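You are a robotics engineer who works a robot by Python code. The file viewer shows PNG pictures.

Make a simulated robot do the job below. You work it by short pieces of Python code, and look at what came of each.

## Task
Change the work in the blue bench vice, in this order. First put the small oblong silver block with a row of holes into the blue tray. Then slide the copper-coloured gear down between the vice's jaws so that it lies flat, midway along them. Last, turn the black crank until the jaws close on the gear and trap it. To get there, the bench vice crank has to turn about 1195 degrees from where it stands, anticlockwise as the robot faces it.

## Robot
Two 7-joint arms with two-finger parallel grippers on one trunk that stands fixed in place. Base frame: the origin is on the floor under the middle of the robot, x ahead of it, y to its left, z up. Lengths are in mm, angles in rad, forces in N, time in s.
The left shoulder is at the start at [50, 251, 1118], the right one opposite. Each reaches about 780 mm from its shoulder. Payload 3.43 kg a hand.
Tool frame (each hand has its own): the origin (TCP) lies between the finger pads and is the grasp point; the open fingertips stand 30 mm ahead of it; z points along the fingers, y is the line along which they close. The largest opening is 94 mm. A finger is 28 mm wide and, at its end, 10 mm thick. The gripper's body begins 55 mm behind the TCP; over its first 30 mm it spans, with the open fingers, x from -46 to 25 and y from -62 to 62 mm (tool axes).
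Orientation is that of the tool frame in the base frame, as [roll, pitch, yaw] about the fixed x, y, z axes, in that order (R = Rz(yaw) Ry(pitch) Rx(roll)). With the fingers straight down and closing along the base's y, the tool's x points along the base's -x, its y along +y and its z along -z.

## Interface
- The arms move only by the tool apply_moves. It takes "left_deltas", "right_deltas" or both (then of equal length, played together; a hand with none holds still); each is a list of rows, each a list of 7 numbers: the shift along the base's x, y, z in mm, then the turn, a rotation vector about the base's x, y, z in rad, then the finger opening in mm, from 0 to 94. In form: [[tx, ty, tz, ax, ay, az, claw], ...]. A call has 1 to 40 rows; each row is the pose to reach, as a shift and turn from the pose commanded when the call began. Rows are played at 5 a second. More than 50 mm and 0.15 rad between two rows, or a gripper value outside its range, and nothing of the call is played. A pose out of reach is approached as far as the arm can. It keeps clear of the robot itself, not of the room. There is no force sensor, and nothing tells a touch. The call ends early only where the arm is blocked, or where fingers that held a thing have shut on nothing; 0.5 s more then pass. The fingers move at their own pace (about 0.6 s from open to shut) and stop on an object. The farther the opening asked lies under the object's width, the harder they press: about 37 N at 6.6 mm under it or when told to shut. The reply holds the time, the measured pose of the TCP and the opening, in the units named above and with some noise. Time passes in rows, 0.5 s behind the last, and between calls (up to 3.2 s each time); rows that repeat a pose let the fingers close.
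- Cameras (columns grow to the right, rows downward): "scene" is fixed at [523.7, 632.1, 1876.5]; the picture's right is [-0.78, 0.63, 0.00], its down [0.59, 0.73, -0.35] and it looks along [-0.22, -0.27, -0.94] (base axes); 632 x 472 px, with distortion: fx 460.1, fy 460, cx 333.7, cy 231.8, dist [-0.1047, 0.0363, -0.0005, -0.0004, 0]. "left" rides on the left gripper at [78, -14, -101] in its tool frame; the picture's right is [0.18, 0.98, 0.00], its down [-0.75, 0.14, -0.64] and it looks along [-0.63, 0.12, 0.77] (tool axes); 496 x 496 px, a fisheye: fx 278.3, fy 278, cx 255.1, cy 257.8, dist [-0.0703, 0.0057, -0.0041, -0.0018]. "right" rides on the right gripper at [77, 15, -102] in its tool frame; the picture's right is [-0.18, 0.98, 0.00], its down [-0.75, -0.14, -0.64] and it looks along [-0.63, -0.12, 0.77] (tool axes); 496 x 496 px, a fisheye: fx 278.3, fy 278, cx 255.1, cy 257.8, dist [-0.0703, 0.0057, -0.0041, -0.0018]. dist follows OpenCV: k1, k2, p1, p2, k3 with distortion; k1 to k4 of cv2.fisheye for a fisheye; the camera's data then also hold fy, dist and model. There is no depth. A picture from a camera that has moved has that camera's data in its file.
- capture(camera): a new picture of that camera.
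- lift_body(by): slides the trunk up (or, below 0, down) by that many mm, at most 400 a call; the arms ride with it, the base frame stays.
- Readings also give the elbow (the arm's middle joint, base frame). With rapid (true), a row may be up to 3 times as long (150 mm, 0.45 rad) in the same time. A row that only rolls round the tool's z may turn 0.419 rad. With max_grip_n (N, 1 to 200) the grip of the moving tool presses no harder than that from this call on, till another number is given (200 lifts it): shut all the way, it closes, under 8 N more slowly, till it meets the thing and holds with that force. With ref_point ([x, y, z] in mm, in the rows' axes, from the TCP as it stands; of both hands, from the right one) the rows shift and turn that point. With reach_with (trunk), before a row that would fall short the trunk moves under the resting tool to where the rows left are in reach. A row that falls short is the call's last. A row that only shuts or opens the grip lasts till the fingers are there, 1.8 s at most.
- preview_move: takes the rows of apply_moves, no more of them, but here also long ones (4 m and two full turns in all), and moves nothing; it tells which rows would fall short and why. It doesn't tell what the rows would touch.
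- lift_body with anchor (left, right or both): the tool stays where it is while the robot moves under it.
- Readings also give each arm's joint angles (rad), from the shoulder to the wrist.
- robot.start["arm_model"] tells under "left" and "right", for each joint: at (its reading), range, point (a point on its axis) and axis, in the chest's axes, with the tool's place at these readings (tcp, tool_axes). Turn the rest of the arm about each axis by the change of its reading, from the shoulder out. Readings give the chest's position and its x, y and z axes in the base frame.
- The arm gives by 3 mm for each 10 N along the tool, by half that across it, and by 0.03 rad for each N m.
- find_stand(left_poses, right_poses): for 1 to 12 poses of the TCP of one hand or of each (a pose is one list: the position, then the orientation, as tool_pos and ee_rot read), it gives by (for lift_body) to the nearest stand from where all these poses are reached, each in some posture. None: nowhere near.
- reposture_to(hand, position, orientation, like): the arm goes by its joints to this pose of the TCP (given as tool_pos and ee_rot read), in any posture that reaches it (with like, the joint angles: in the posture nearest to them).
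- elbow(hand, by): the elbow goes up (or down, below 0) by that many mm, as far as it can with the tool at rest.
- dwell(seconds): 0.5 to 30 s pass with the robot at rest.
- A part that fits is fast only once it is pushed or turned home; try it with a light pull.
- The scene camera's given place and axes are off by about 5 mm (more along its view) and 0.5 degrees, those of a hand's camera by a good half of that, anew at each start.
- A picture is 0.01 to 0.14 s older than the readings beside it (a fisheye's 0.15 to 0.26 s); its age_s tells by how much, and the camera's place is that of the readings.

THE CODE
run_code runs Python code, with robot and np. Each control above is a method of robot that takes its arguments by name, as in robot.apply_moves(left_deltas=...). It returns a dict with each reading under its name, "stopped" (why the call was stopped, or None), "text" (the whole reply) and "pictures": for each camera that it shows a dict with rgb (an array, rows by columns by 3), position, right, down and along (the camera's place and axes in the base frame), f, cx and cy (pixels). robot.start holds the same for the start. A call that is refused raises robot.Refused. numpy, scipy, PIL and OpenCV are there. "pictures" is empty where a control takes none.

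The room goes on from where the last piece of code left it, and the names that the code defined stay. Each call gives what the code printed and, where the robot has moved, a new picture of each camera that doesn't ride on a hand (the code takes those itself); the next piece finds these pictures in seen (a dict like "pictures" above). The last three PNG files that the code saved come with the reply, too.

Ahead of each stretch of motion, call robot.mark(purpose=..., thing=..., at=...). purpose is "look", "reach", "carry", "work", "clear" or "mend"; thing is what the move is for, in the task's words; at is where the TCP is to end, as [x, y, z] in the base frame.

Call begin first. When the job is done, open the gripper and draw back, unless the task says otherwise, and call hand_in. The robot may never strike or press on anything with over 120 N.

Request:
begin()

```text
The code runs in /workdir/runs/start0.
clock: 0.0
left_tool_pos: [239.0, 325.4, 1198.0]
left_ee_rot: [3.14, 0.001, -3.14]
left_grip_width: 93.9
left_joint angles: [0.215, 2.133, 0.552, 2.054, -0.67, 1.876, -2.405]
left_elbow: [28.6, 497.7, 1286.8]
right_tool_pos: [338.5, 37.6, 1207.3]
right_ee_rot: [3.139, 0.0, -3.141]
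right_grip_width: 94.1
right_joint angles: [2.124, -0.031, -1.271, 1.272, -1.084, 1.96, -1.655]
right_elbow: [300.5, -223.7, 1276.0]
trunk travel left (down, up): [-334.0, 98.0]
chest position: [0.2, 1.1, 1118.2]
chest axes: [[1.0, -0.0002, 0.0], [0.0002, 1.0, 0.0], [0.0, 0.0, 1.0]]
at 0 s; pictures: scene
```

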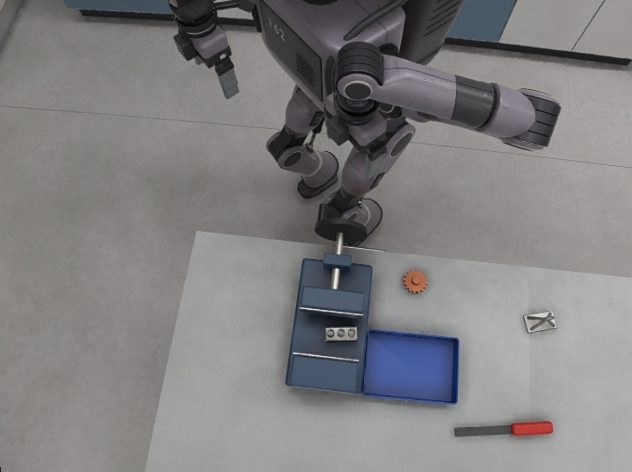

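```python
import cv2, json
from PIL import Image
print({k:(v if k not in('pictures',) else None) for k,v in robot.start.items()})
P0={}
for c in ['scene','left','right']:
    r=robot.capture(camera=c)
    p=r['pictures'][c]; P0[c]=p
    print(c,{k:v for k,v in p.items() if k!='rgb'})
im=P0['scene']['rgb']
Image.fromarray(im[190:420,260:480]).resize((1100,1150),Image.BICUBIC).save('s.png')
Image.fromarray(P0['left']['rgb']).resize((992,992),Image.BICUBIC).save('l.png')
Image.fromarray(P0['right']['rgb']).resize((992,992),Image.BICUBIC).save('r.png')
```

```text
{'stopped': None, 'text': 'clock: 0.0\nleft_tool_pos: [239.0, 325.4, 1198.0]\nleft_ee_rot: [3.14, 0.001, -3.14]\nleft_grip_width: 93.9\nleft_joint angles: [0.215, 2.133, 0.552, 2.054, -0.67, 1.876, -2.405]\nleft_elbow: [28.6, 497.7, 1286.8]\nright_tool_pos: [338.5, 37.6, 1207.3]\nright_ee_rot: [3.139, 0.0, -3.141]\nright_grip_width: 94.1\nright_joint angles: [2.124, -0.031, -1.271, 1.272, -1.084, 1.96, -1.655]\nright_elbow: [300.5, -223.7, 1276.0]\ntrunk travel left (down, up): [-334.0, 98.0]\nchest position: [0.2, 1.1, 1118.2]\nchest axes: [[1.0, -0.0002, 0.0], [0.0002, 1.0, 0.0], [0.0, 0.0, 1.0]]', 'clock': 0.0, 'left_tool_pos': [239.0, 325.4, 1198.0], 'left_ee_rot': [3.14, 0.001, -3.14], 'left_grip_width': 93.9, 'left_joint angles': [0.215, 2.133, 0.552, 2.054, -0.67, 1.876, -2.405], 'left_elbow': [28.6, 497.7, 1286.8], 'right_tool_pos': [338.5, 37.6, 1207.3], 'right_ee_rot': [3.139, 0.0, -3.141], 'right_grip_width': 94.1, 'right_joint angles': [2.124, -0.031, -1.271, 1.272, -1.084, 1.96, -1.655], 'right_elbow': [300.5, -223.7, 1276.0], 'trunk travel left (down, up)': [-334.0, 98.0], 'chest position': [0.2, 1.1, 1118.2], 'chest axes': [[1.0, -0.0002, 0.0], [0.0002, 1.0, 0.0], [0.0, 0.0, 1.0]], 'pictures': None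, 'arm_model': {'left': {'at': [0.21468, 2.13349, 0.5517, 2.05425, -0.66986, 1.87675, -2.40471], 'range': [[-1.15192, 2.96706], [-0.40143, 2.56563], [-2.56563, 2.56563], [0.03491, 2.51327], [-2.86234, 2.86234], [-2.00713, 2.00713], [-3.00197, 3.00197]], 'point': [[50.0, 186.7, 0.0], [50.0, 251.1, 0.0], [39.9, 326.7, 46.5], [30.9, 497.3, 167.4], [100.9, 450.6, 210.1], [239.1, 325.1, 269.2], [239.1, 325.1, 214.2]], 'axis': [[0.0, -1.0, 0.0], [0.9771, 0.0, 0.213], [0.1136, -0.8459, -0.5212], [0.6655, 0.4543, -0.5923], [-0.706, 0.6407, -0.3018], [0.6722, 0.7404, -0.0004], [-0.0001, 0.0006, 1.0]], 'slides': [False, False, False, False, False, False, False], 'tcp': [239.1, 325.0, 79.2], 'tool_axes': [[-1.0, 0.0003, -0.0001], [0.0003, 1.0, -0.0006], [0.0001, -0.0006, -1.0]]}, 'right': {'at': [2.12424, -0.03054, -1.26973, 1.27217, -1.08402, 1.96053, -1.65457], 'range': [[-1.15192, 2.96706], [-0.40143, 2.56563], [-2.56563, 2.56563], [0.03491, 2.51327], [-2.86234, 2.86234], [-2.00713, 2.00713], [-3.00197, 3.00197]], 'point': [[50.0, -186.7, 0.0], [50.0, -251.1, 0.0], [125.9, -248.4, 46.9], [299.4, -222.9, 161.1], [323.9, -143.1, 204.8], [339.1, 37.4, 279.4], [339.1, 37.4, 224.4]], 'axis': [[0.0, -1.0, 0.0], [0.5256, 0.0, -0.8507], [0.8503, 0.0306, 0.5253], [-0.4942, -0.2963, 0.8173], [0.0776, 0.9213, 0.381], [-0.9965, 0.0838, 0.0001], [0.0, 0.001, -1.0]], 'slides': [False, False, False, False, False, False, False], 'tcp': [339.1, 37.6, 89.4], 'tool_axes': [[-1.0, 0.0001, 0.0], [0.0001, 1.0, 0.001], [0.0, 0.001, -1.0]]}}}
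scene {'position': array([ 523.7,  632.1, 1876.5]), 'right': array([-0.7786,  0.6276,  0.    ]), 'down': array([ 0.5882,  0.7297, -0.3485]), 'along': array([-0.2187, -0.2714, -0.9373]), 'f': 460.1, 'cx': 333.7, 'cy': 231.8, 'fy': 460.0, 'dist': array([-0.1047,  0.0363, -0.0005, -0.0004,  0.    ]), 'model': 'radial', 'age_s': 0.043}
left {'position': array([ 160.7,  311.1, 1298.9]), 'right': array([-0.1824,  0.9832, -0.0017]), 'down': array([0.7546, 0.1411, 0.6409]), 'along': array([ 0.6304,  0.1157, -0.7676]), 'f': 278.3, 'cx': 255.1, 'cy': 257.8, 'fy': 278.0, 'dist': array([-0.0703,  0.0057, -0.0041, -0.0018]), 'model': 'fisheye', 'age_s': 0.245}
right {'position': array([ 261.5,   51.8, 1309.4]), 'right': array([0.1855, 0.9826, 0.001 ]), 'down': array([ 0.7536, -0.1429,  0.6416]), 'along': array([ 0.6306, -0.1182, -0.767 ]), 'f': 278.3, 'cx': 255.1, 'cy': 257.8, 'fy': 278.0, 'dist': array([-0.0703,  0.0057, -0.0041, -0.0018]), 'model': 'fisheye', 'age_s': 0.217}
at 0 s; pictures: s.png, l.png, r.png
```

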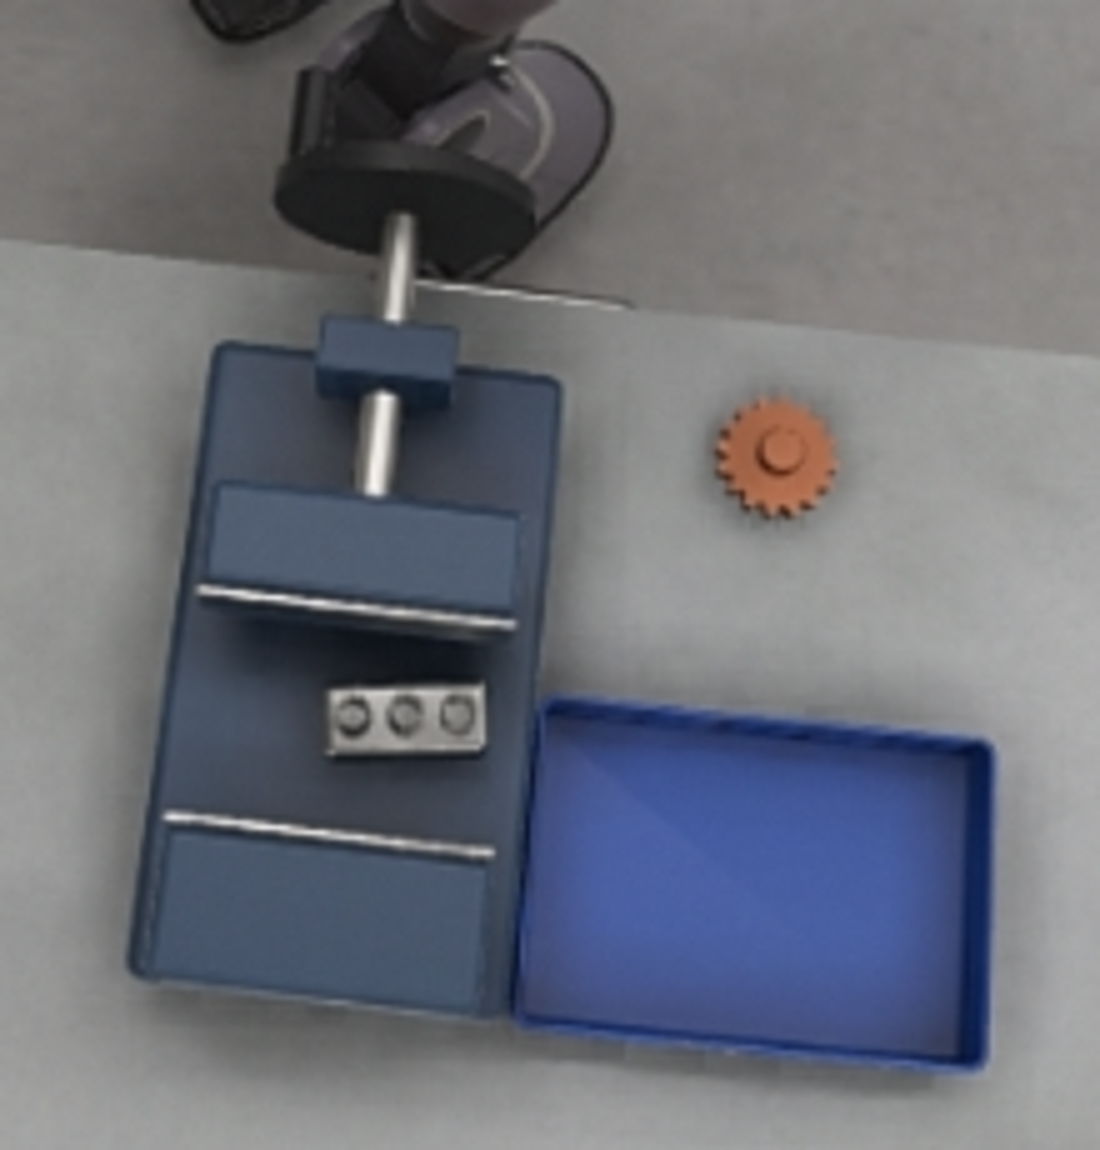

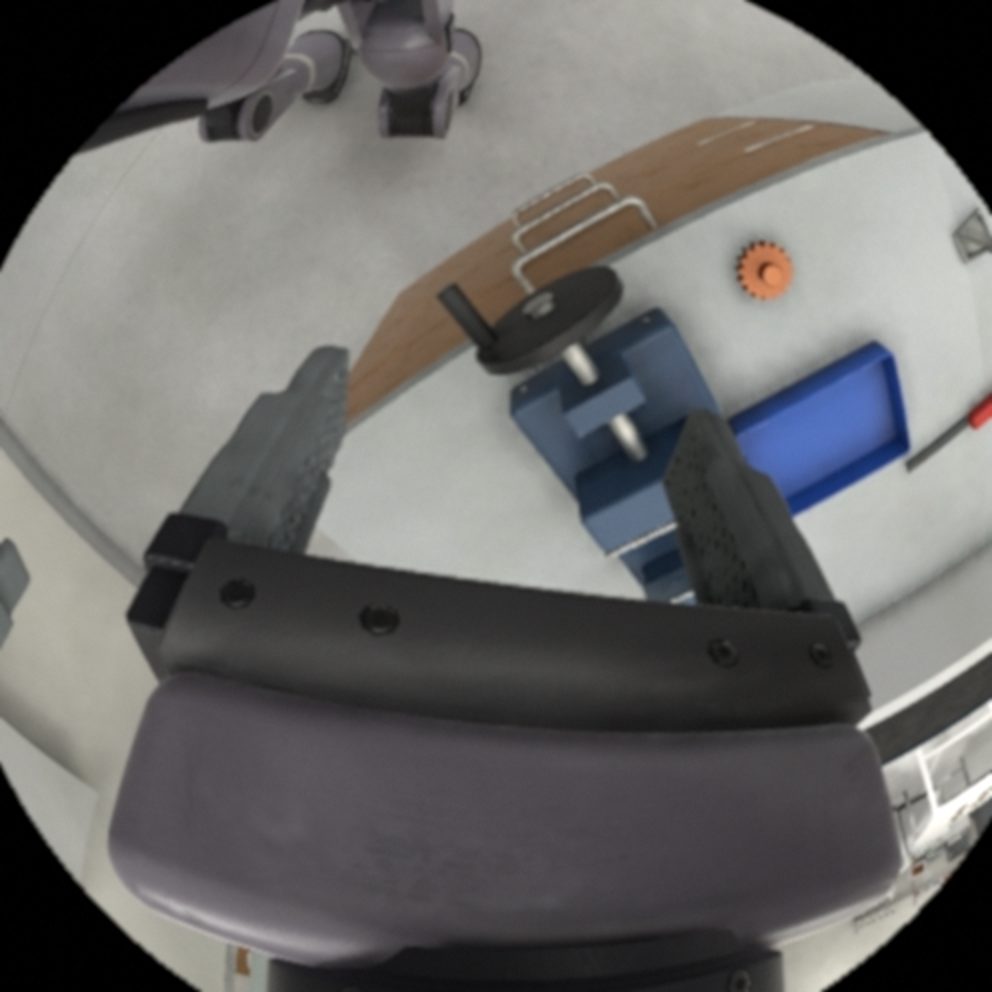

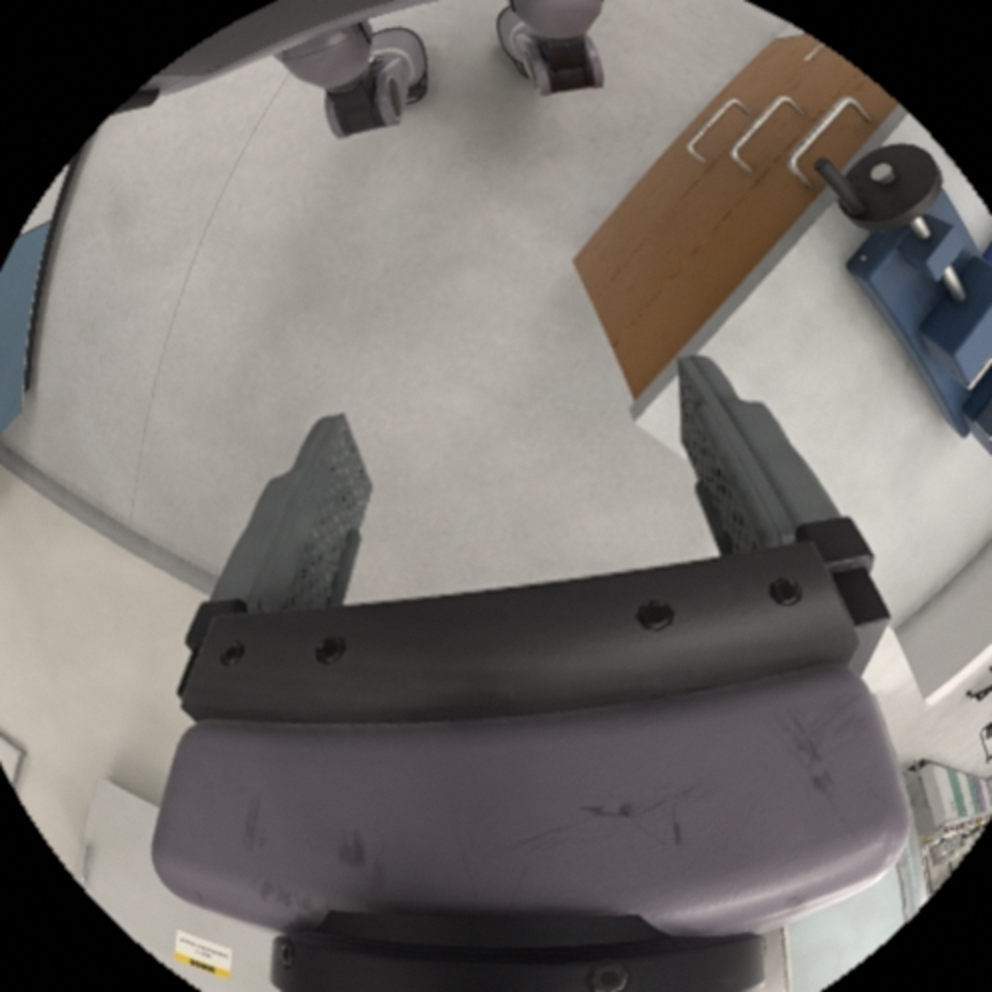

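```python
from scipy.spatial.transform import Rotation as Rot
from scipy.optimize import least_squares
from PIL import ImageDraw
def K(p): return np.array([[p['f'],0,p['cx']],[0,p.get('fy',p['f']),p['cy']],[0,0,1.]])
def axes(p):
    A=np.array([p['right'],p['down'],p['along']],float)
    u,s,vt=np.linalg.svd(A); return u@vt
def ray(p,uv):
    pt=np.array(uv,float).reshape(1,1,2)
    if p['model']=='fisheye': n=cv2.fisheye.undistortPoints(pt,K(p),np.array(p['dist'],float).reshape(4,1))
    else: n=cv2.undistortPointsIter(pt,K(p),np.array(p['dist'],float),None,None,(3,100,1e-9)) if hasattr(cv2,'undistortPointsIter') else cv2.undistortPoints(pt,K(p),np.array(p['dist'],float))
    d=axes(p).T@np.array([n[0,0,0],n[0,0,1],1.]); return np.array(p['position'],float),d/np.linalg.norm(d)
def proj(p,X):
    X=np.atleast_2d(np.array(X,float)); c=(X-p['position'])@axes(p).T
    if p['model']=='fisheye':
        r=np.hypot(c[:,0],c[:,1]); th=np.arctan2(r,c[:,2]); k=p['dist']
        td=th*(1+k[0]*th**2+k[1]*th**4+k[2]*th**6+k[3]*th**8)
        s=td/np.maximum(r,1e-9)
        return np.stack([p['cx']+p['f']*c[:,0]*s,p['cy']+p['fy']*c[:,1]*s],1)
    uv,_=cv2.projectPoints(c.reshape(-1,1,3),np.zeros(3),np.zeros(3),K(p),np.array(p['dist'],float)); return uv.reshape(-1,2)
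def onz(p,uv,z):
    o,d=ray(p,uv); return o+d*(z-o[2])/d[2]
def tri(*obs):
    A=np.zeros((3,3));b=np.zeros(3);rs=[]
    for p,uv in obs:
        o,d=ray(p,uv);M=np.eye(3)-np.outer(d,d);A+=M;b+=M@o;rs.append((o,M))
    X=np.linalg.solve(A,b); return X,[round(float(np.linalg.norm(M@(X-o))),1) for o,M in rs]
def zoom(p,box,name,s=8,pts=None,lines=None,grid=10,gamma=1.0):
    x0,y0,x1,y1=box
    a=p['rgb'][y0:y1,x0:x1]
    if gamma!=1: a=(255*(a/255.)**gamma).astype(np.uint8)
    I=Image.fromarray(a).resize(((x1-x0)*s,(y1-y0)*s),Image.BICUBIC); D=ImageDraw.Draw(I)
    f=lambda u,v:((u-x0+.5)*s,(v-y0+.5)*s)
    if grid:
        for u in range(-(-x0//grid)*grid,x1,grid):
            D.text((f(u,0)[0]-8,0),str(u),fill=(255,255,0))
            for v in range(-(-y0//grid)*grid,y1,grid):
                a,b=f(u,v); D.point((a,b),fill=(255,255,0));D.point((a+1,b),fill=(255,255,0))
        for v in range(-(-y0//grid)*grid,y1,grid): D.text((0,f(0,v)[1]-5),str(v),fill=(255,255,0))
    if pts is not None:
        for u,v in proj(p,pts):
            a,b=f(u,v); D.ellipse((a-2,b-2,a+2,b+2),fill=(255,0,0))
    if lines is not None:
        for L in lines:
            D.line([f(u,v) for u,v in proj(p,L)],fill=(0,255,0),width=1)
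    I.save(name)
np.set_printoptions(precision=3,suppress=True)
zoom(P0['scene'],(280,195,440,400),'s.png',6,gamma=.7)
zoom(P0['left'],(205,105,410,310),'l.png',6,gamma=.7)
zoom(P0['right'],(380,50,496,240),'r.png',6,gamma=.7)
```

```text
at 0 s; pictures: s.png, l.png, r.png
```

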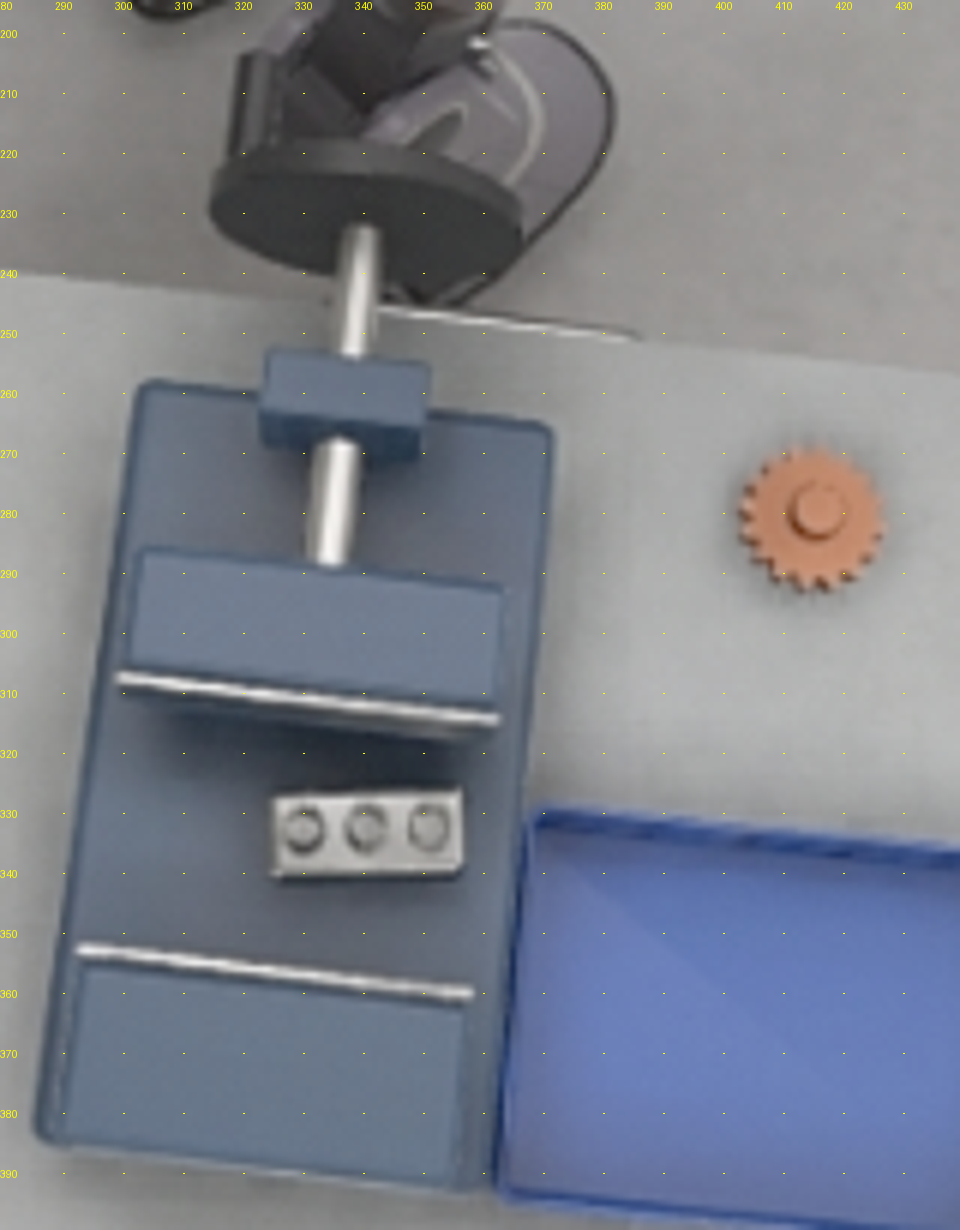

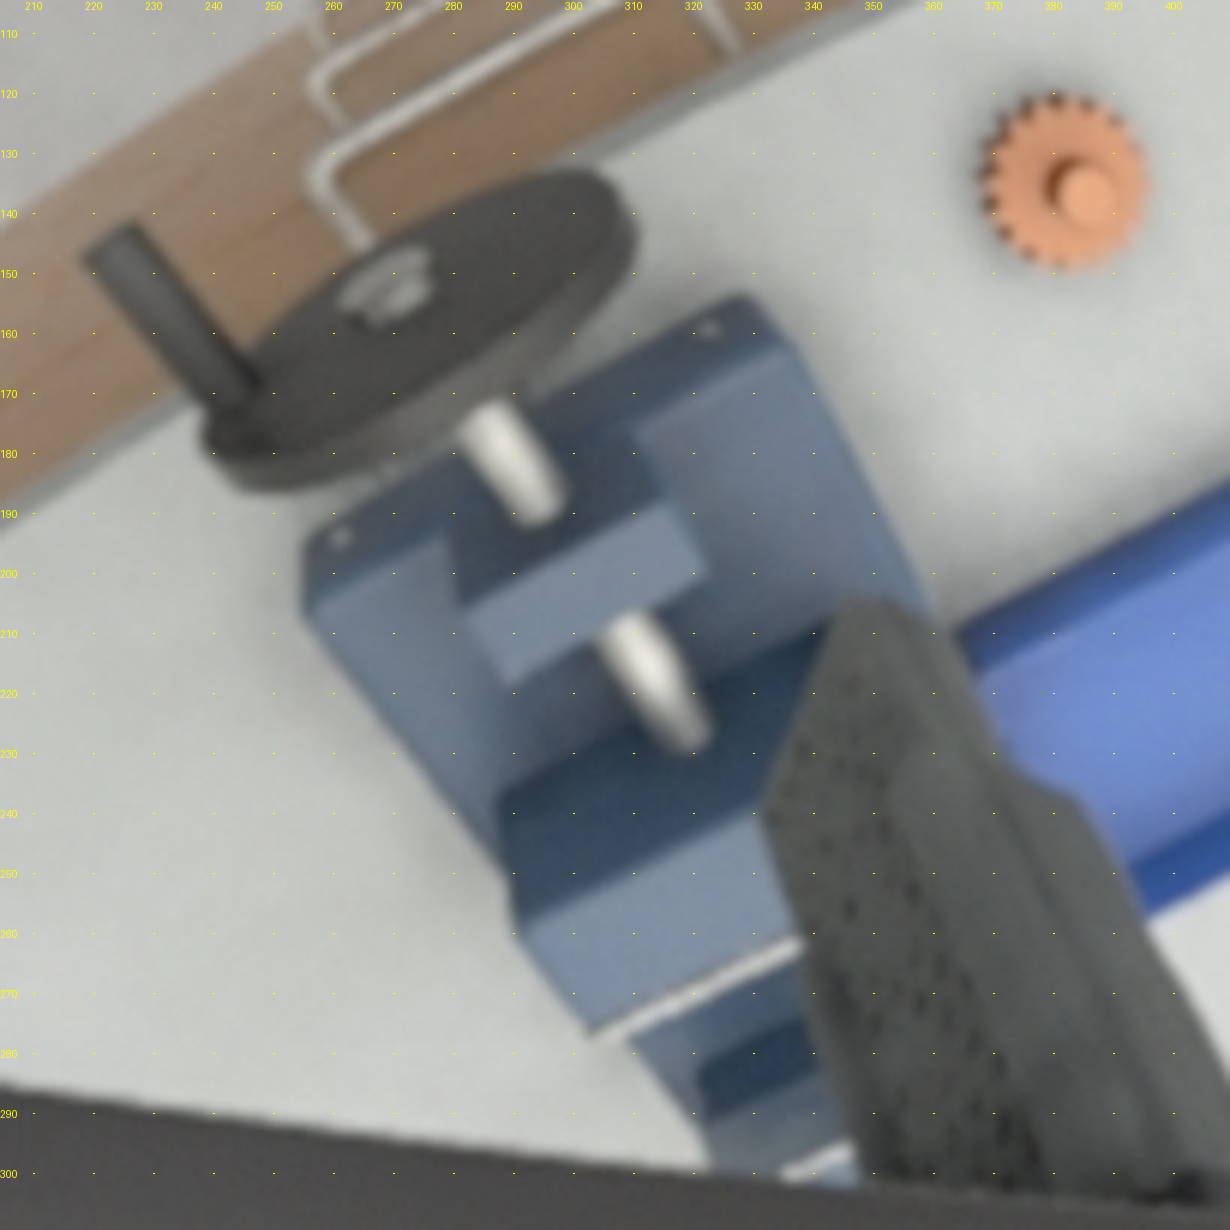

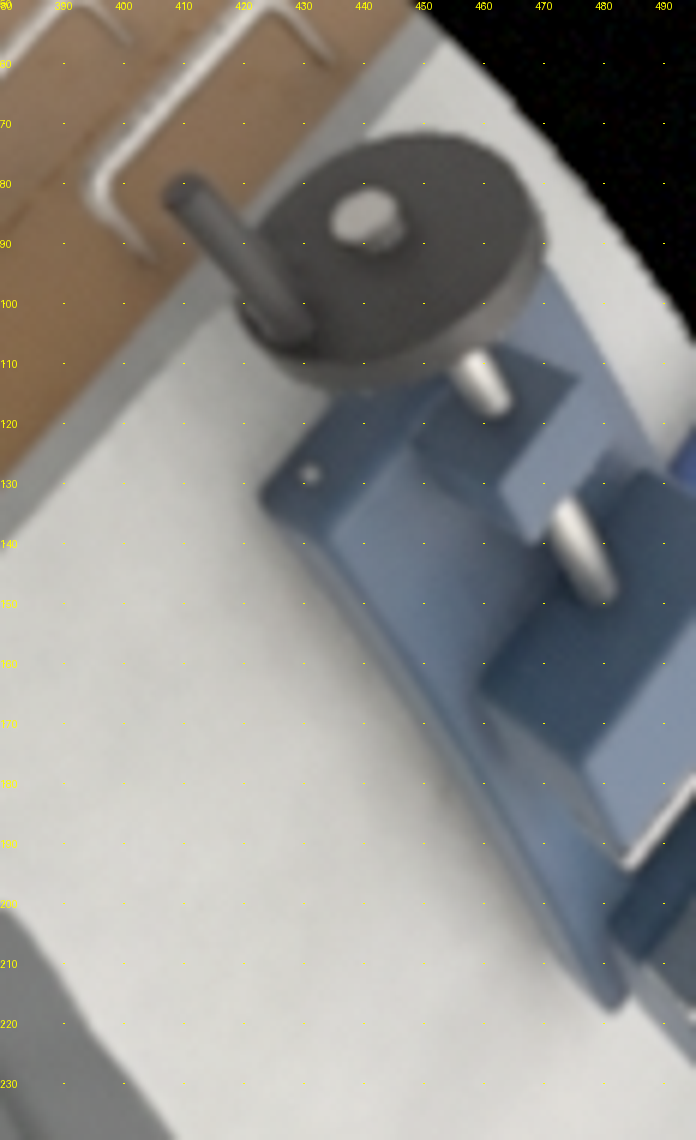

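```python
S,L,R_=P0['scene'],P0['left'],P0['right']
T={
'post_near_l':[(S,(323.8,252.6)),(L,(281.5,206.5)),(R_,(462.5,130.5))],
'post_near_r':[(S,(351.2,255)),(L,(315.5,188)),(R_,(476.5,112))],
'post_far_l':[(S,(322.8,262)),(L,(289.5,218.5)),(R_,(467.5,140))],
'post_far_r':[(S,(350.3,265.5)),(L,(322.5,199.5))],
'jaw_near_l':[(S,(302.7,286)),(L,(291,258.5)),(R_,(476.5,177))],
'plate_l':[(S,(298.7,307.6)),(L,(303,277.5)),(R_,(484,194.5))],
'gearhub':[(S,(416,278.8)),(L,(385.5,137))],
'gear':[(S,(414.8,280.5)),(L,(382.3,135))],
'handle_tip':[(S,(322.5,204)),(L,(222.8,144.3)),(R_,(410,81))],
'handle_base':[(L,(244,172)),(R_,(427.5,103.5))],
'hub':[(L,(267,150)),(R_,(440,85))],
'base_near_l':[(S,(302.5,258)),(L,(256.5,206)),(R_,(434,138.5))],
'base_near_r':[(S,(371.5,265)),(L,(336,162.5))],
'tray_nl':[(S,(368,329)),(L,(363,210))],
'tray_nr':[(S,(459,338)),(L,(445,178))],
'tray_fr':[(S,(457,404)),(L,(454,225))],
'table_corner':[(S,(196.5,231)),(R_,(318,211))],
'jawbot':[(L,(287.5,237)),(R_,(459.5,163.5))],
'step_l':[(L,(323,291.5)),(R_,(485,210))],
'stepbot_l':[(L,(320,283.5)),(R_,(480.5,203))],
}
for k,v in T.items(): print(k,*tri(*v))
```

```text
post_near_l [352.759 385.28  941.759] [1.0, 2.3, 3.2]
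post_near_r [311.49  426.098 942.219] [1.7, 1.9, 3.4]
post_far_l [368.892 400.633 943.209] [2.2, 1.8, 3.7]
post_far_r [325.809 442.437 941.026] [0.0, 0.0]
jaw_near_l [433.883 419.23  959.62 ] [0.9, 2.9, 3.5]
plate_l [468.376 449.788 963.212] [1.6, 3.1, 4.4]
gearhub [212.556 545.725 864.617] [1.2, 1.2]
gear [212.958 545.819 850.419] [1.3, 1.3]
handle_tip [279.29  286.232 918.694] [1.5, 2.5, 3.9]
handle_base [319.19  323.31  912.321] [1.4, 1.4]
hub [278.185 349.952 918.371] [3.4, 3.4]
base_near_l [387.816 353.087 890.857] [1.4, 3.4, 3.3]
base_near_r [277.884 461.748 892.941] [0.4, 0.4]
tray_nl [369.224 562.525 852.848] [0.7, 0.7]
tray_nr [235.237 702.763 880.416] [1.0, 1.0]
tray_fr [329.88  800.659 875.989] [0.6, 0.6]
table_corner [541.75  124.629 851.399] [3.1, 3.1]
jawbot [435.526 420.78  897.917] [3.1, 3.1]
step_l [544.188 526.011 912.472] [1.6, 1.6]
stepbot_l [534.362 517.844 898.653] [0.8, 0.8]
at 0 s; pictures: none, as the robot has not moved
```

```python
yaw=np.radians(45); U=np.array([np.cos(yaw),np.sin(yaw),0]); V=np.array([-np.sin(yaw),np.cos(yaw),0]); Z=np.array([0,0,1.])
def uvz(X): X=np.array(X); return np.array([X@U,X@V,X[2]])
def xyz(u,v,z): return u*U+v*V+z*Z
for n,uv,z in [('mp_l',(298.7,307.6),960),('mp_r',(362.6,314.3),960),('fp_l',(292.3,352.6),960),('fp_r',(358.3,360),960),
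 ('b1',(325,327.3),912),('b2',(356.3,326),912),('b3',(356.7,339.2),912),('b4',(325.2,340.2),912),
 ('base nl',(302,257.5),892),('base nr',(372,265),892),('base fl',(285,384.5),892),('base fr',(362,393),892),
 ('t1',(368,329),878),('t2',(459,338),878),('t3',(457,404),878),('t4',(362.5,394),878),
 ('tab1',(196.5,231),843),('tab2',(630,277),843),('tab3',(145,470),843)]:
    X=onz(S,uv,z); print(n,X,uvz(X))
for k,v in T.items(): print(k,uvz(tri(*v)[0]))
def Rdown(a): return Rot.from_euler('z',a)*Rot.from_matrix(np.diag([-1.,1,-1]))
st=robot.start
def pose(r,h='left'): return np.array(r[h+'_tool_pos']),Rot.from_euler('xyz',r[h+'_ee_rot'])
p0,R0=pose(st)
blk=onz(S,(340.8,333.2),912); print(blk)
d=blk-p0
r=robot.preview_move(left_deltas=[[d[0],d[1],1030-p0[2],0,0,0.92,90],[d[0],d[1],925-p0[2],0,0,0.92,90]]); print(r['text'])
```

```text
mp_l [466.588 449.172 960.   ] [647.54  -12.315 960.   ]
mp_r [375.338 540.118 960.   ] [647.325 116.517 960.   ]
fp_l [530.526 511.892 960.   ] [737.101 -13.176 960.   ]
fp_r [439.306 603.489 960.   ] [737.367 116.095 960.   ]
b1 [446.141 506.957 912.   ] [673.941  43.003 912.   ]
b2 [393.613 545.882 912.   ] [664.324 107.671 912.   ]
b3 [410.444 567.44  912.   ] [691.468 111.013 912.   ]
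b4 [462.439 528.087 912.   ] [700.407  46.42  912.   ]
base nl [387.74  350.332 892.   ] [521.896 -26.451 892.   ]
base nr [277.091 461.991 892.   ] [522.61  130.744 892.   ]
base fl [582.09  545.078 892.   ] [797.029 -26.172 892.   ]
base fr [469.597 657.186 892.   ] [796.756 132.646 892.   ]
t1 [373.544 563.734 878.   ] [662.755 134.485 878.   ]
t2 [233.642 703.399 878.   ] [662.588 332.168 878.   ]
t3 [330.766 800.017 878.   ] [799.584 331.811 878.   ]
t4 [469.307 659.736 878.   ] [798.354 134.654 878.   ]
tab1 [539.716 122.992 843.   ] [ 468.605 -294.668  843.   ]
tab2 [-199.977  871.336  843.   ] [474.723 757.532 843.   ]
tab3 [920.662 498.686 843.   ] [1003.631 -298.382  843.   ]
post_near_l [521.872  22.996 941.759]
post_near_r [521.553  81.04  942.219]
post_far_l [544.136  22.445 943.209]
post_far_r [543.232  82.469 941.026]
jaw_near_l [603.243 -10.361 959.62 ]
plate_l [649.24  -13.144 963.212]
gearhub [536.186 235.586 864.617]
gear [536.536 235.368 850.419]
handle_tip [399.884   4.909 918.694]
handle_base [454.316   2.913 912.321]
hub [444.16   50.747 918.371]
base_near_l [523.898 -24.558 890.857]
base_near_r [522.999 130.011 892.941]
tray_nl [658.846 136.684 852.848]
tray_nr [663.266 330.591 880.416]
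tray_fr [799.412 332.891 875.989]
table_corner [ 471.201 -294.949  851.399]
jawbot [605.5   -10.427 897.917]
step_l [756.745 -12.853 912.472]
stepbot_l [744.023 -11.68  898.653]
[428.223 537.143 912.   ]
every row is in reach
at 0 s; pictures: scene
```

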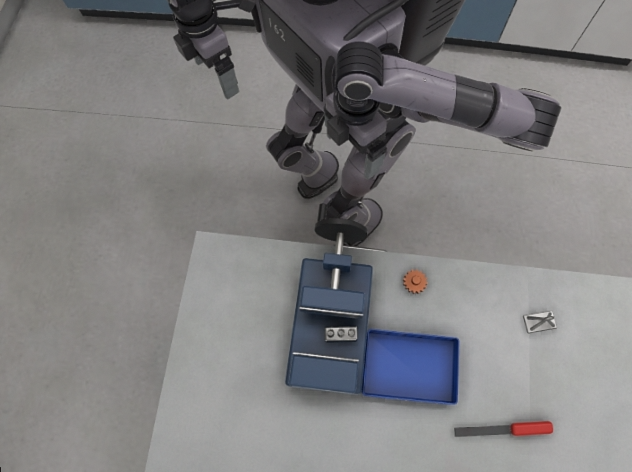

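```python
from scipy.spatial.transform import Slerp
cmd={'left':[np.array([239.1,325.2,1197.8]),Rdown(0),94.],'right':[np.array([338.8,37.6,1207.5]),Rdown(0),94.]}
def rows_from(h,poses):
    p0,R0,_=cmd[h]
    return [[*map(float,p-p0),*map(float,(R*R0.inv()).as_rotvec()),float(g)] for p,R,g in poses]
def play(h,poses,**kw):
    global last
    r=robot.apply_moves(**{h+'_deltas':rows_from(h,poses)},**kw); last=r
    cmd[h]=[np.array(poses[-1][0]),poses[-1][1],poses[-1][2]]
    p,R=pose(r,h)
    print('t',r['clock'],'stopped',r['stopped'],'pos',p,'uvz',uvz(p),'err',uvz(p-cmd[h][0]),'rot',(R*cmd[h][1].inv()).as_rotvec(),'grip',r[h+'_grip_width'])
    if r['stopped']: print(r['text'])
    return r
def path(h,wps,step=35,astep=0.11,blend=40,nmin=2):
    # smooth path through way points (p,R,g), corners rounded, eased ends
    W=[tuple(cmd[h])]+[(np.array(p,float),R,g) for p,R,g in wps]
    ln=[max(np.linalg.norm(b[0]-a[0]),(b[1]*a[1].inv()).magnitude()*step/astep,1e-3) for a,b in zip(W,W[1:])]
    s=np.r_[0,np.cumsum(ln)]; tot=s[-1]
    Pp=np.array([w[0] for w in W]); G=[w[2] for w in W]; sl=Slerp(s,Rot.concatenate([w[1] for w in W]))
    n=max(nmin,int(np.ceil(tot/step))+2)
    w=np.ones(n)
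    if n>=5: w[[0,-1]]=.33; w[[1,-2]]=.67
    elif n>=3: w[[0,-1]]=.55
    ss=np.cumsum(w)/w.sum()*tot; out=[]
    for x in ss:
        x=min(x,tot); b=min(blend,x,tot-x); xs=np.linspace(x-b,x+b,21)
        out.append((np.array([np.interp(xs,s,Pp[:,i]).mean() for i in range(3)]),sl(x),float(np.interp(x,s,G))))
    return out
def cap(c): return robot.capture(camera=c)['pictures'][c]
Rb=Rdown(0.929)
tgt=np.array([blk[0],blk[1],1015.])
robot.mark(purpose='reach',thing='small oblong silver block',at=[float(blk[0]),float(blk[1]),926.])
play('left',path('left',[(tgt+[-15,-15,45],Rb,88),(tgt,Rb,88)],step=40))
L1=cap('left'); print(last['text'])
zoom(L1,(100,60,400,320),'l.png',4,gamma=.8,grid=20)
```

```text
t 3.0 stopped None pos [ 427.8  537.4 1014.9] uvz [ 682.499   77.499 1014.9  ] err [-0.117  0.481 -0.1  ] rot [-0.001  0.002 -0.004] grip 88.1
clock: 3.0
left_tool_pos: [427.8, 537.4, 1014.9]
left_ee_rot: [3.14, -0.002, -2.217]
left_grip_width: 88.1
left_joint angles: [-0.522, 2.105, 0.279, 1.347, -1.049, 1.405, -2.271]
left_elbow: [145.5, 504.8, 1245.2]
right_tool_pos: [338.5, 37.6, 1207.3]
right_ee_rot: [3.139, 0.0, -3.141]
right_grip_width: 94.1
right_joint angles: [2.124, -0.03, -1.269, 1.272, -1.084, 1.962, -1.655]
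right_elbow: [300.5, -223.7, 1276.0]
left joints allow a turn about the tool's z of: [0.698, -5.585]
trunk travel left (down, up): [-334.0, 98.0]
chest position: [0.2, 1.1, 1118.0]
chest axes: [[1.0, 0.0, 0.0], [0.0, 1.0, 0.0], [0.0, 0.0, 1.0]]
at 3 s; pictures: scene, l.png
```

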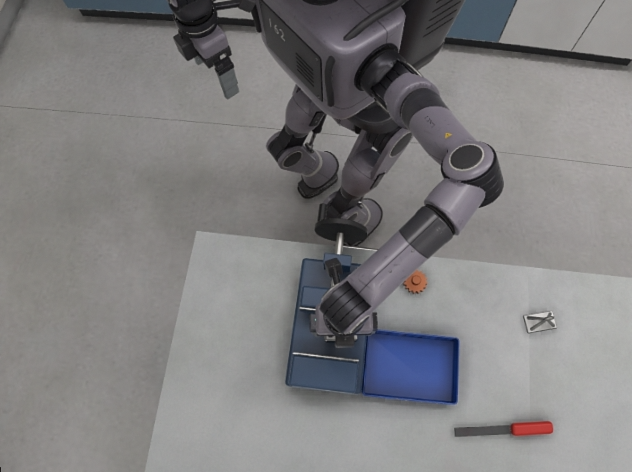

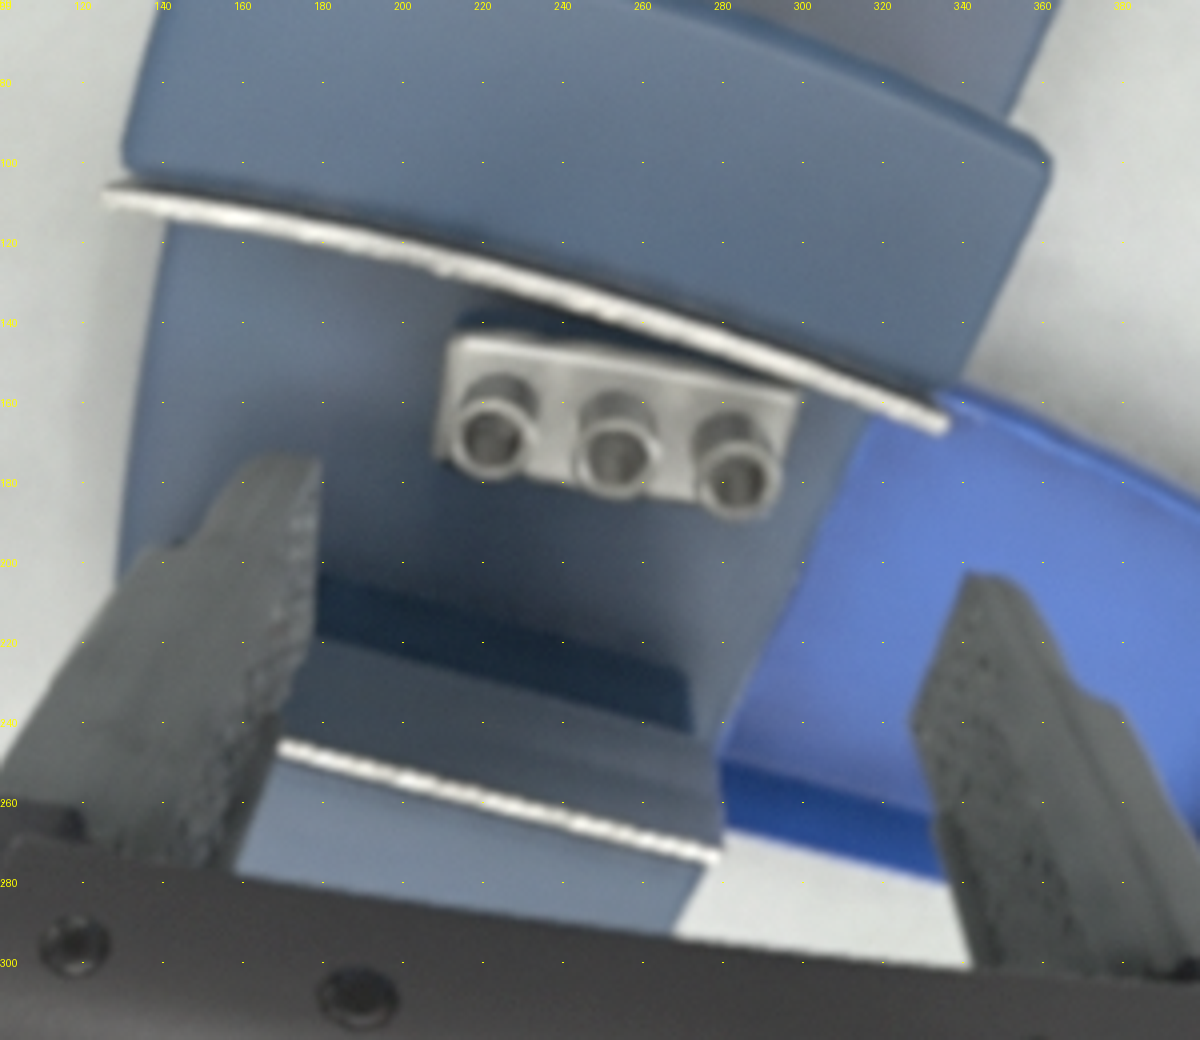

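```python
L1=cap('left')
T1={
'mp_l':[(S,(298.7,307.6)),(L1,(125.5,108.5)),(L,(303,277.5))],
'mp_l2':[(L1,(125.5,108.5)),(L,(303,277.5))],
'mp_r':[(S,(362.6,314.3)),(L1,(336.5,166))],
'fp_r':[(S,(358.3,360)),(L1,(279.5,274))],
'b1':[(S,(325,327.3)),(L1,(212,143.5))],
'b2':[(S,(356.3,326)),(L1,(299,157))],
'b4':[(S,(325.2,340.2)),(L1,(207.5,174))],
'h1':[(S,(329.7,332.2)),(L1,(222.5,169))],
'h2':[(S,(340.5,331.8)),(L1,(253.3,174))],
'h3':[(S,(351,331.5)),(L1,(283.8,179.5))],
}
for k,v in T1.items():
    X,e=tri(*v); print(k,uvz(X),e)
for z in (905,912,920,925):
    print(z,[uvz(onz(L1,q,z))[:2] for q in [(212,143.5),(299,157),(207.5,174),(293,187)]])
for q in [(180,203),(269,226),(131,190),(140,120),(316,165),(282,240)]:
    print(q,uvz(onz(L1,q,893)))
def onu(p,uv,u):
    o,d=ray(p,uv); return o+d*(u-o@U)/(d@U)
def onv(p,uv,v):
    o,d=ray(p,uv); return o+d*(v-o@V)/(d@V)
for q in [(180,218),(272,243),(180,203),(269,226)]:
    print(q,uvz(onu(L1,q,736)),uvz(onu(L1,q,740)))
Image.fromarray(L1['rgb']).resize((992,992),Image.BICUBIC).save('l.png')
zoom(L1,(170,120,320,290),'l2.png',7,gamma=.6)
```

```text
mp_l [646.372 -12.534 962.396] [1.6, 3.0, 1.8]
mp_l2 [642.735 -10.715 967.709] [1.7, 1.7]
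mp_r [646.236 117.441 958.344] [1.1, 1.1]
fp_r [737.623 115.853 962.265] [0.2, 0.2]
b1 [673.133  41.252 907.14 ] [1.6, 1.6]
b2 [663.132 108.105 905.28 ] [0.3, 0.3]
b4 [699.795  44.646 907.234] [1.6, 1.6]
h1 [684.834  53.818 924.938] [0.4, 0.4]
h2 [681.722  76.157 925.582] [0.0, 0.0]
h3 [678.628  98.163 926.239] [0.8, 0.8]
905 [array([673.753,  39.547]), array([663.091, 108.406]), array([700.781,  42.93 ]), array([690.156, 114.037])]
912 [array([671.547,  39.947]), array([661.239, 106.522]), array([697.678,  43.218]), array([687.406, 111.967])]
920 [array([669.026,  40.405]), array([659.122, 104.369]), array([694.133,  43.548]), array([684.263, 109.6  ])]
925 [array([667.45 ,  40.691]), array([657.799, 103.023]), array([691.917,  43.753]), array([682.299, 108.121])]
(180, 203) [741.796  24.2   893.   ]
(269, 226) [741.052 111.707 893.   ]
(131, 190) [740.333 -26.838 893.   ]
(140, 120) [669.891 -28.493 893.   ]
(316, 165) [667.713 128.384 893.   ]
(282, 240) [752.548 129.764 893.   ]
(180, 218) [736.     30.764 925.816] [740.     30.116 919.907]
(272, 243) [736.    110.908 927.083] [740.    112.751 921.213]
(180, 203) [736.     25.381 902.608] [740.     24.566 895.977]
(269, 226) [736.    109.438 901.42 ] [740.    111.234 894.753]
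at 3 s; pictures: l.png, l2.png
```

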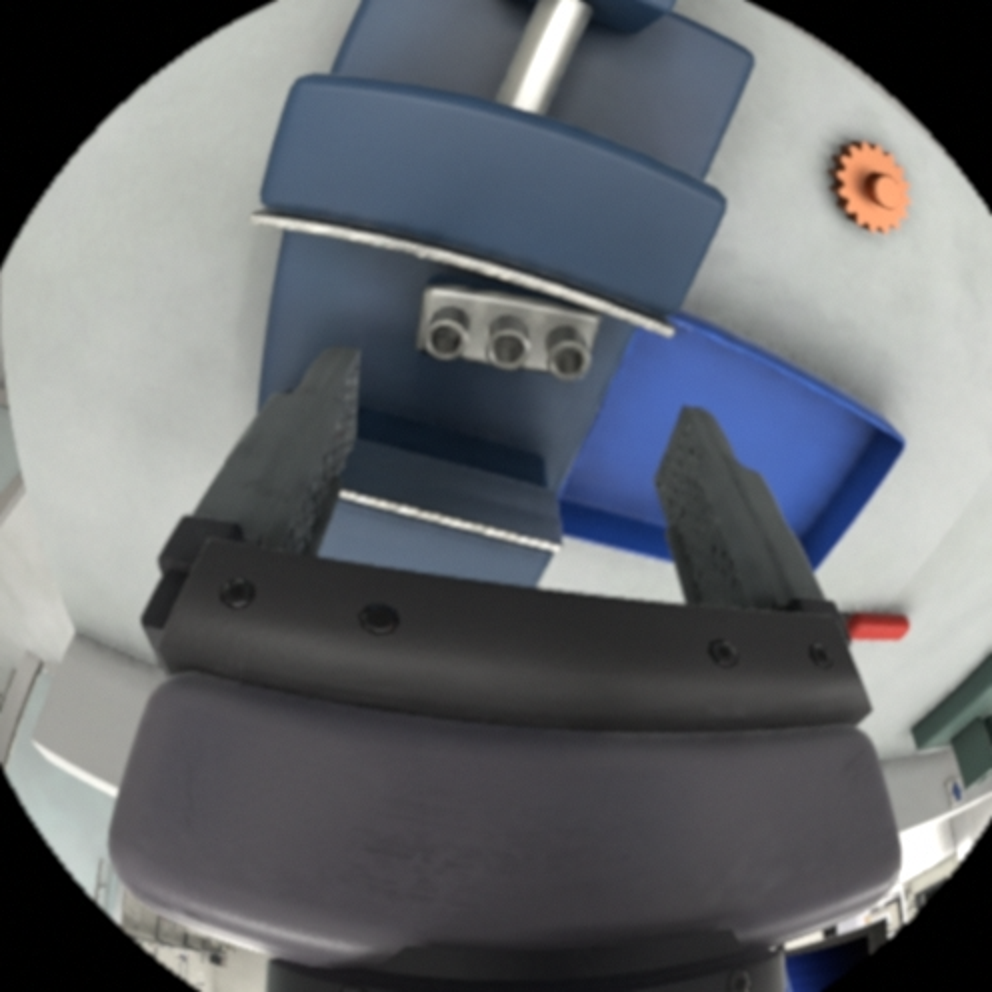

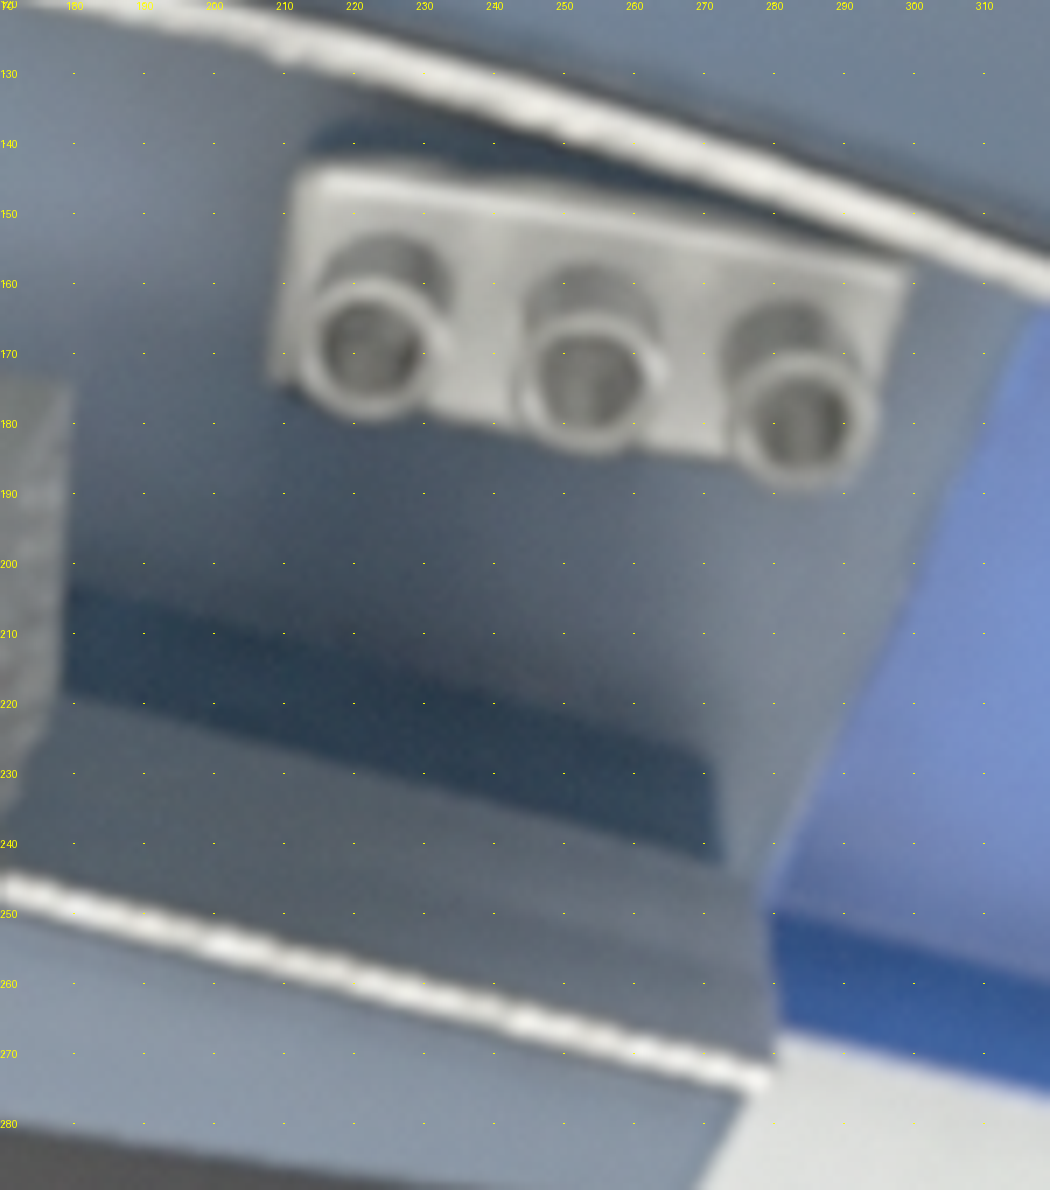

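```python
g=xyz(682,76.3,928)
robot.mark(purpose='reach',thing='small oblong silver block',at=g.tolist())
ps=path('left',[(g,Rb,86)],step=28)
play('left',ps+[(g,Rb,50)],max_grip_n=30)
L2=cap('left')
Image.fromarray(L2['rgb']).resize((992,992),Image.BICUBIC).save('l.png')
zoom(L1,(380,55,480,300),'l2.png',6,gamma=.8)
zoom(S,(390,255,470,415),'s.png',8,gamma=.8)
```

```text
t 5.3 stopped None pos [427.6 534.4 930.3] uvz [680.237  75.519 930.3  ] err [-1.763 -0.781  2.3  ] rot [ 0.002 -0.001 -0.004] grip 69.7
at 5 s; pictures: scene, l.png, l2.png, s.png
```

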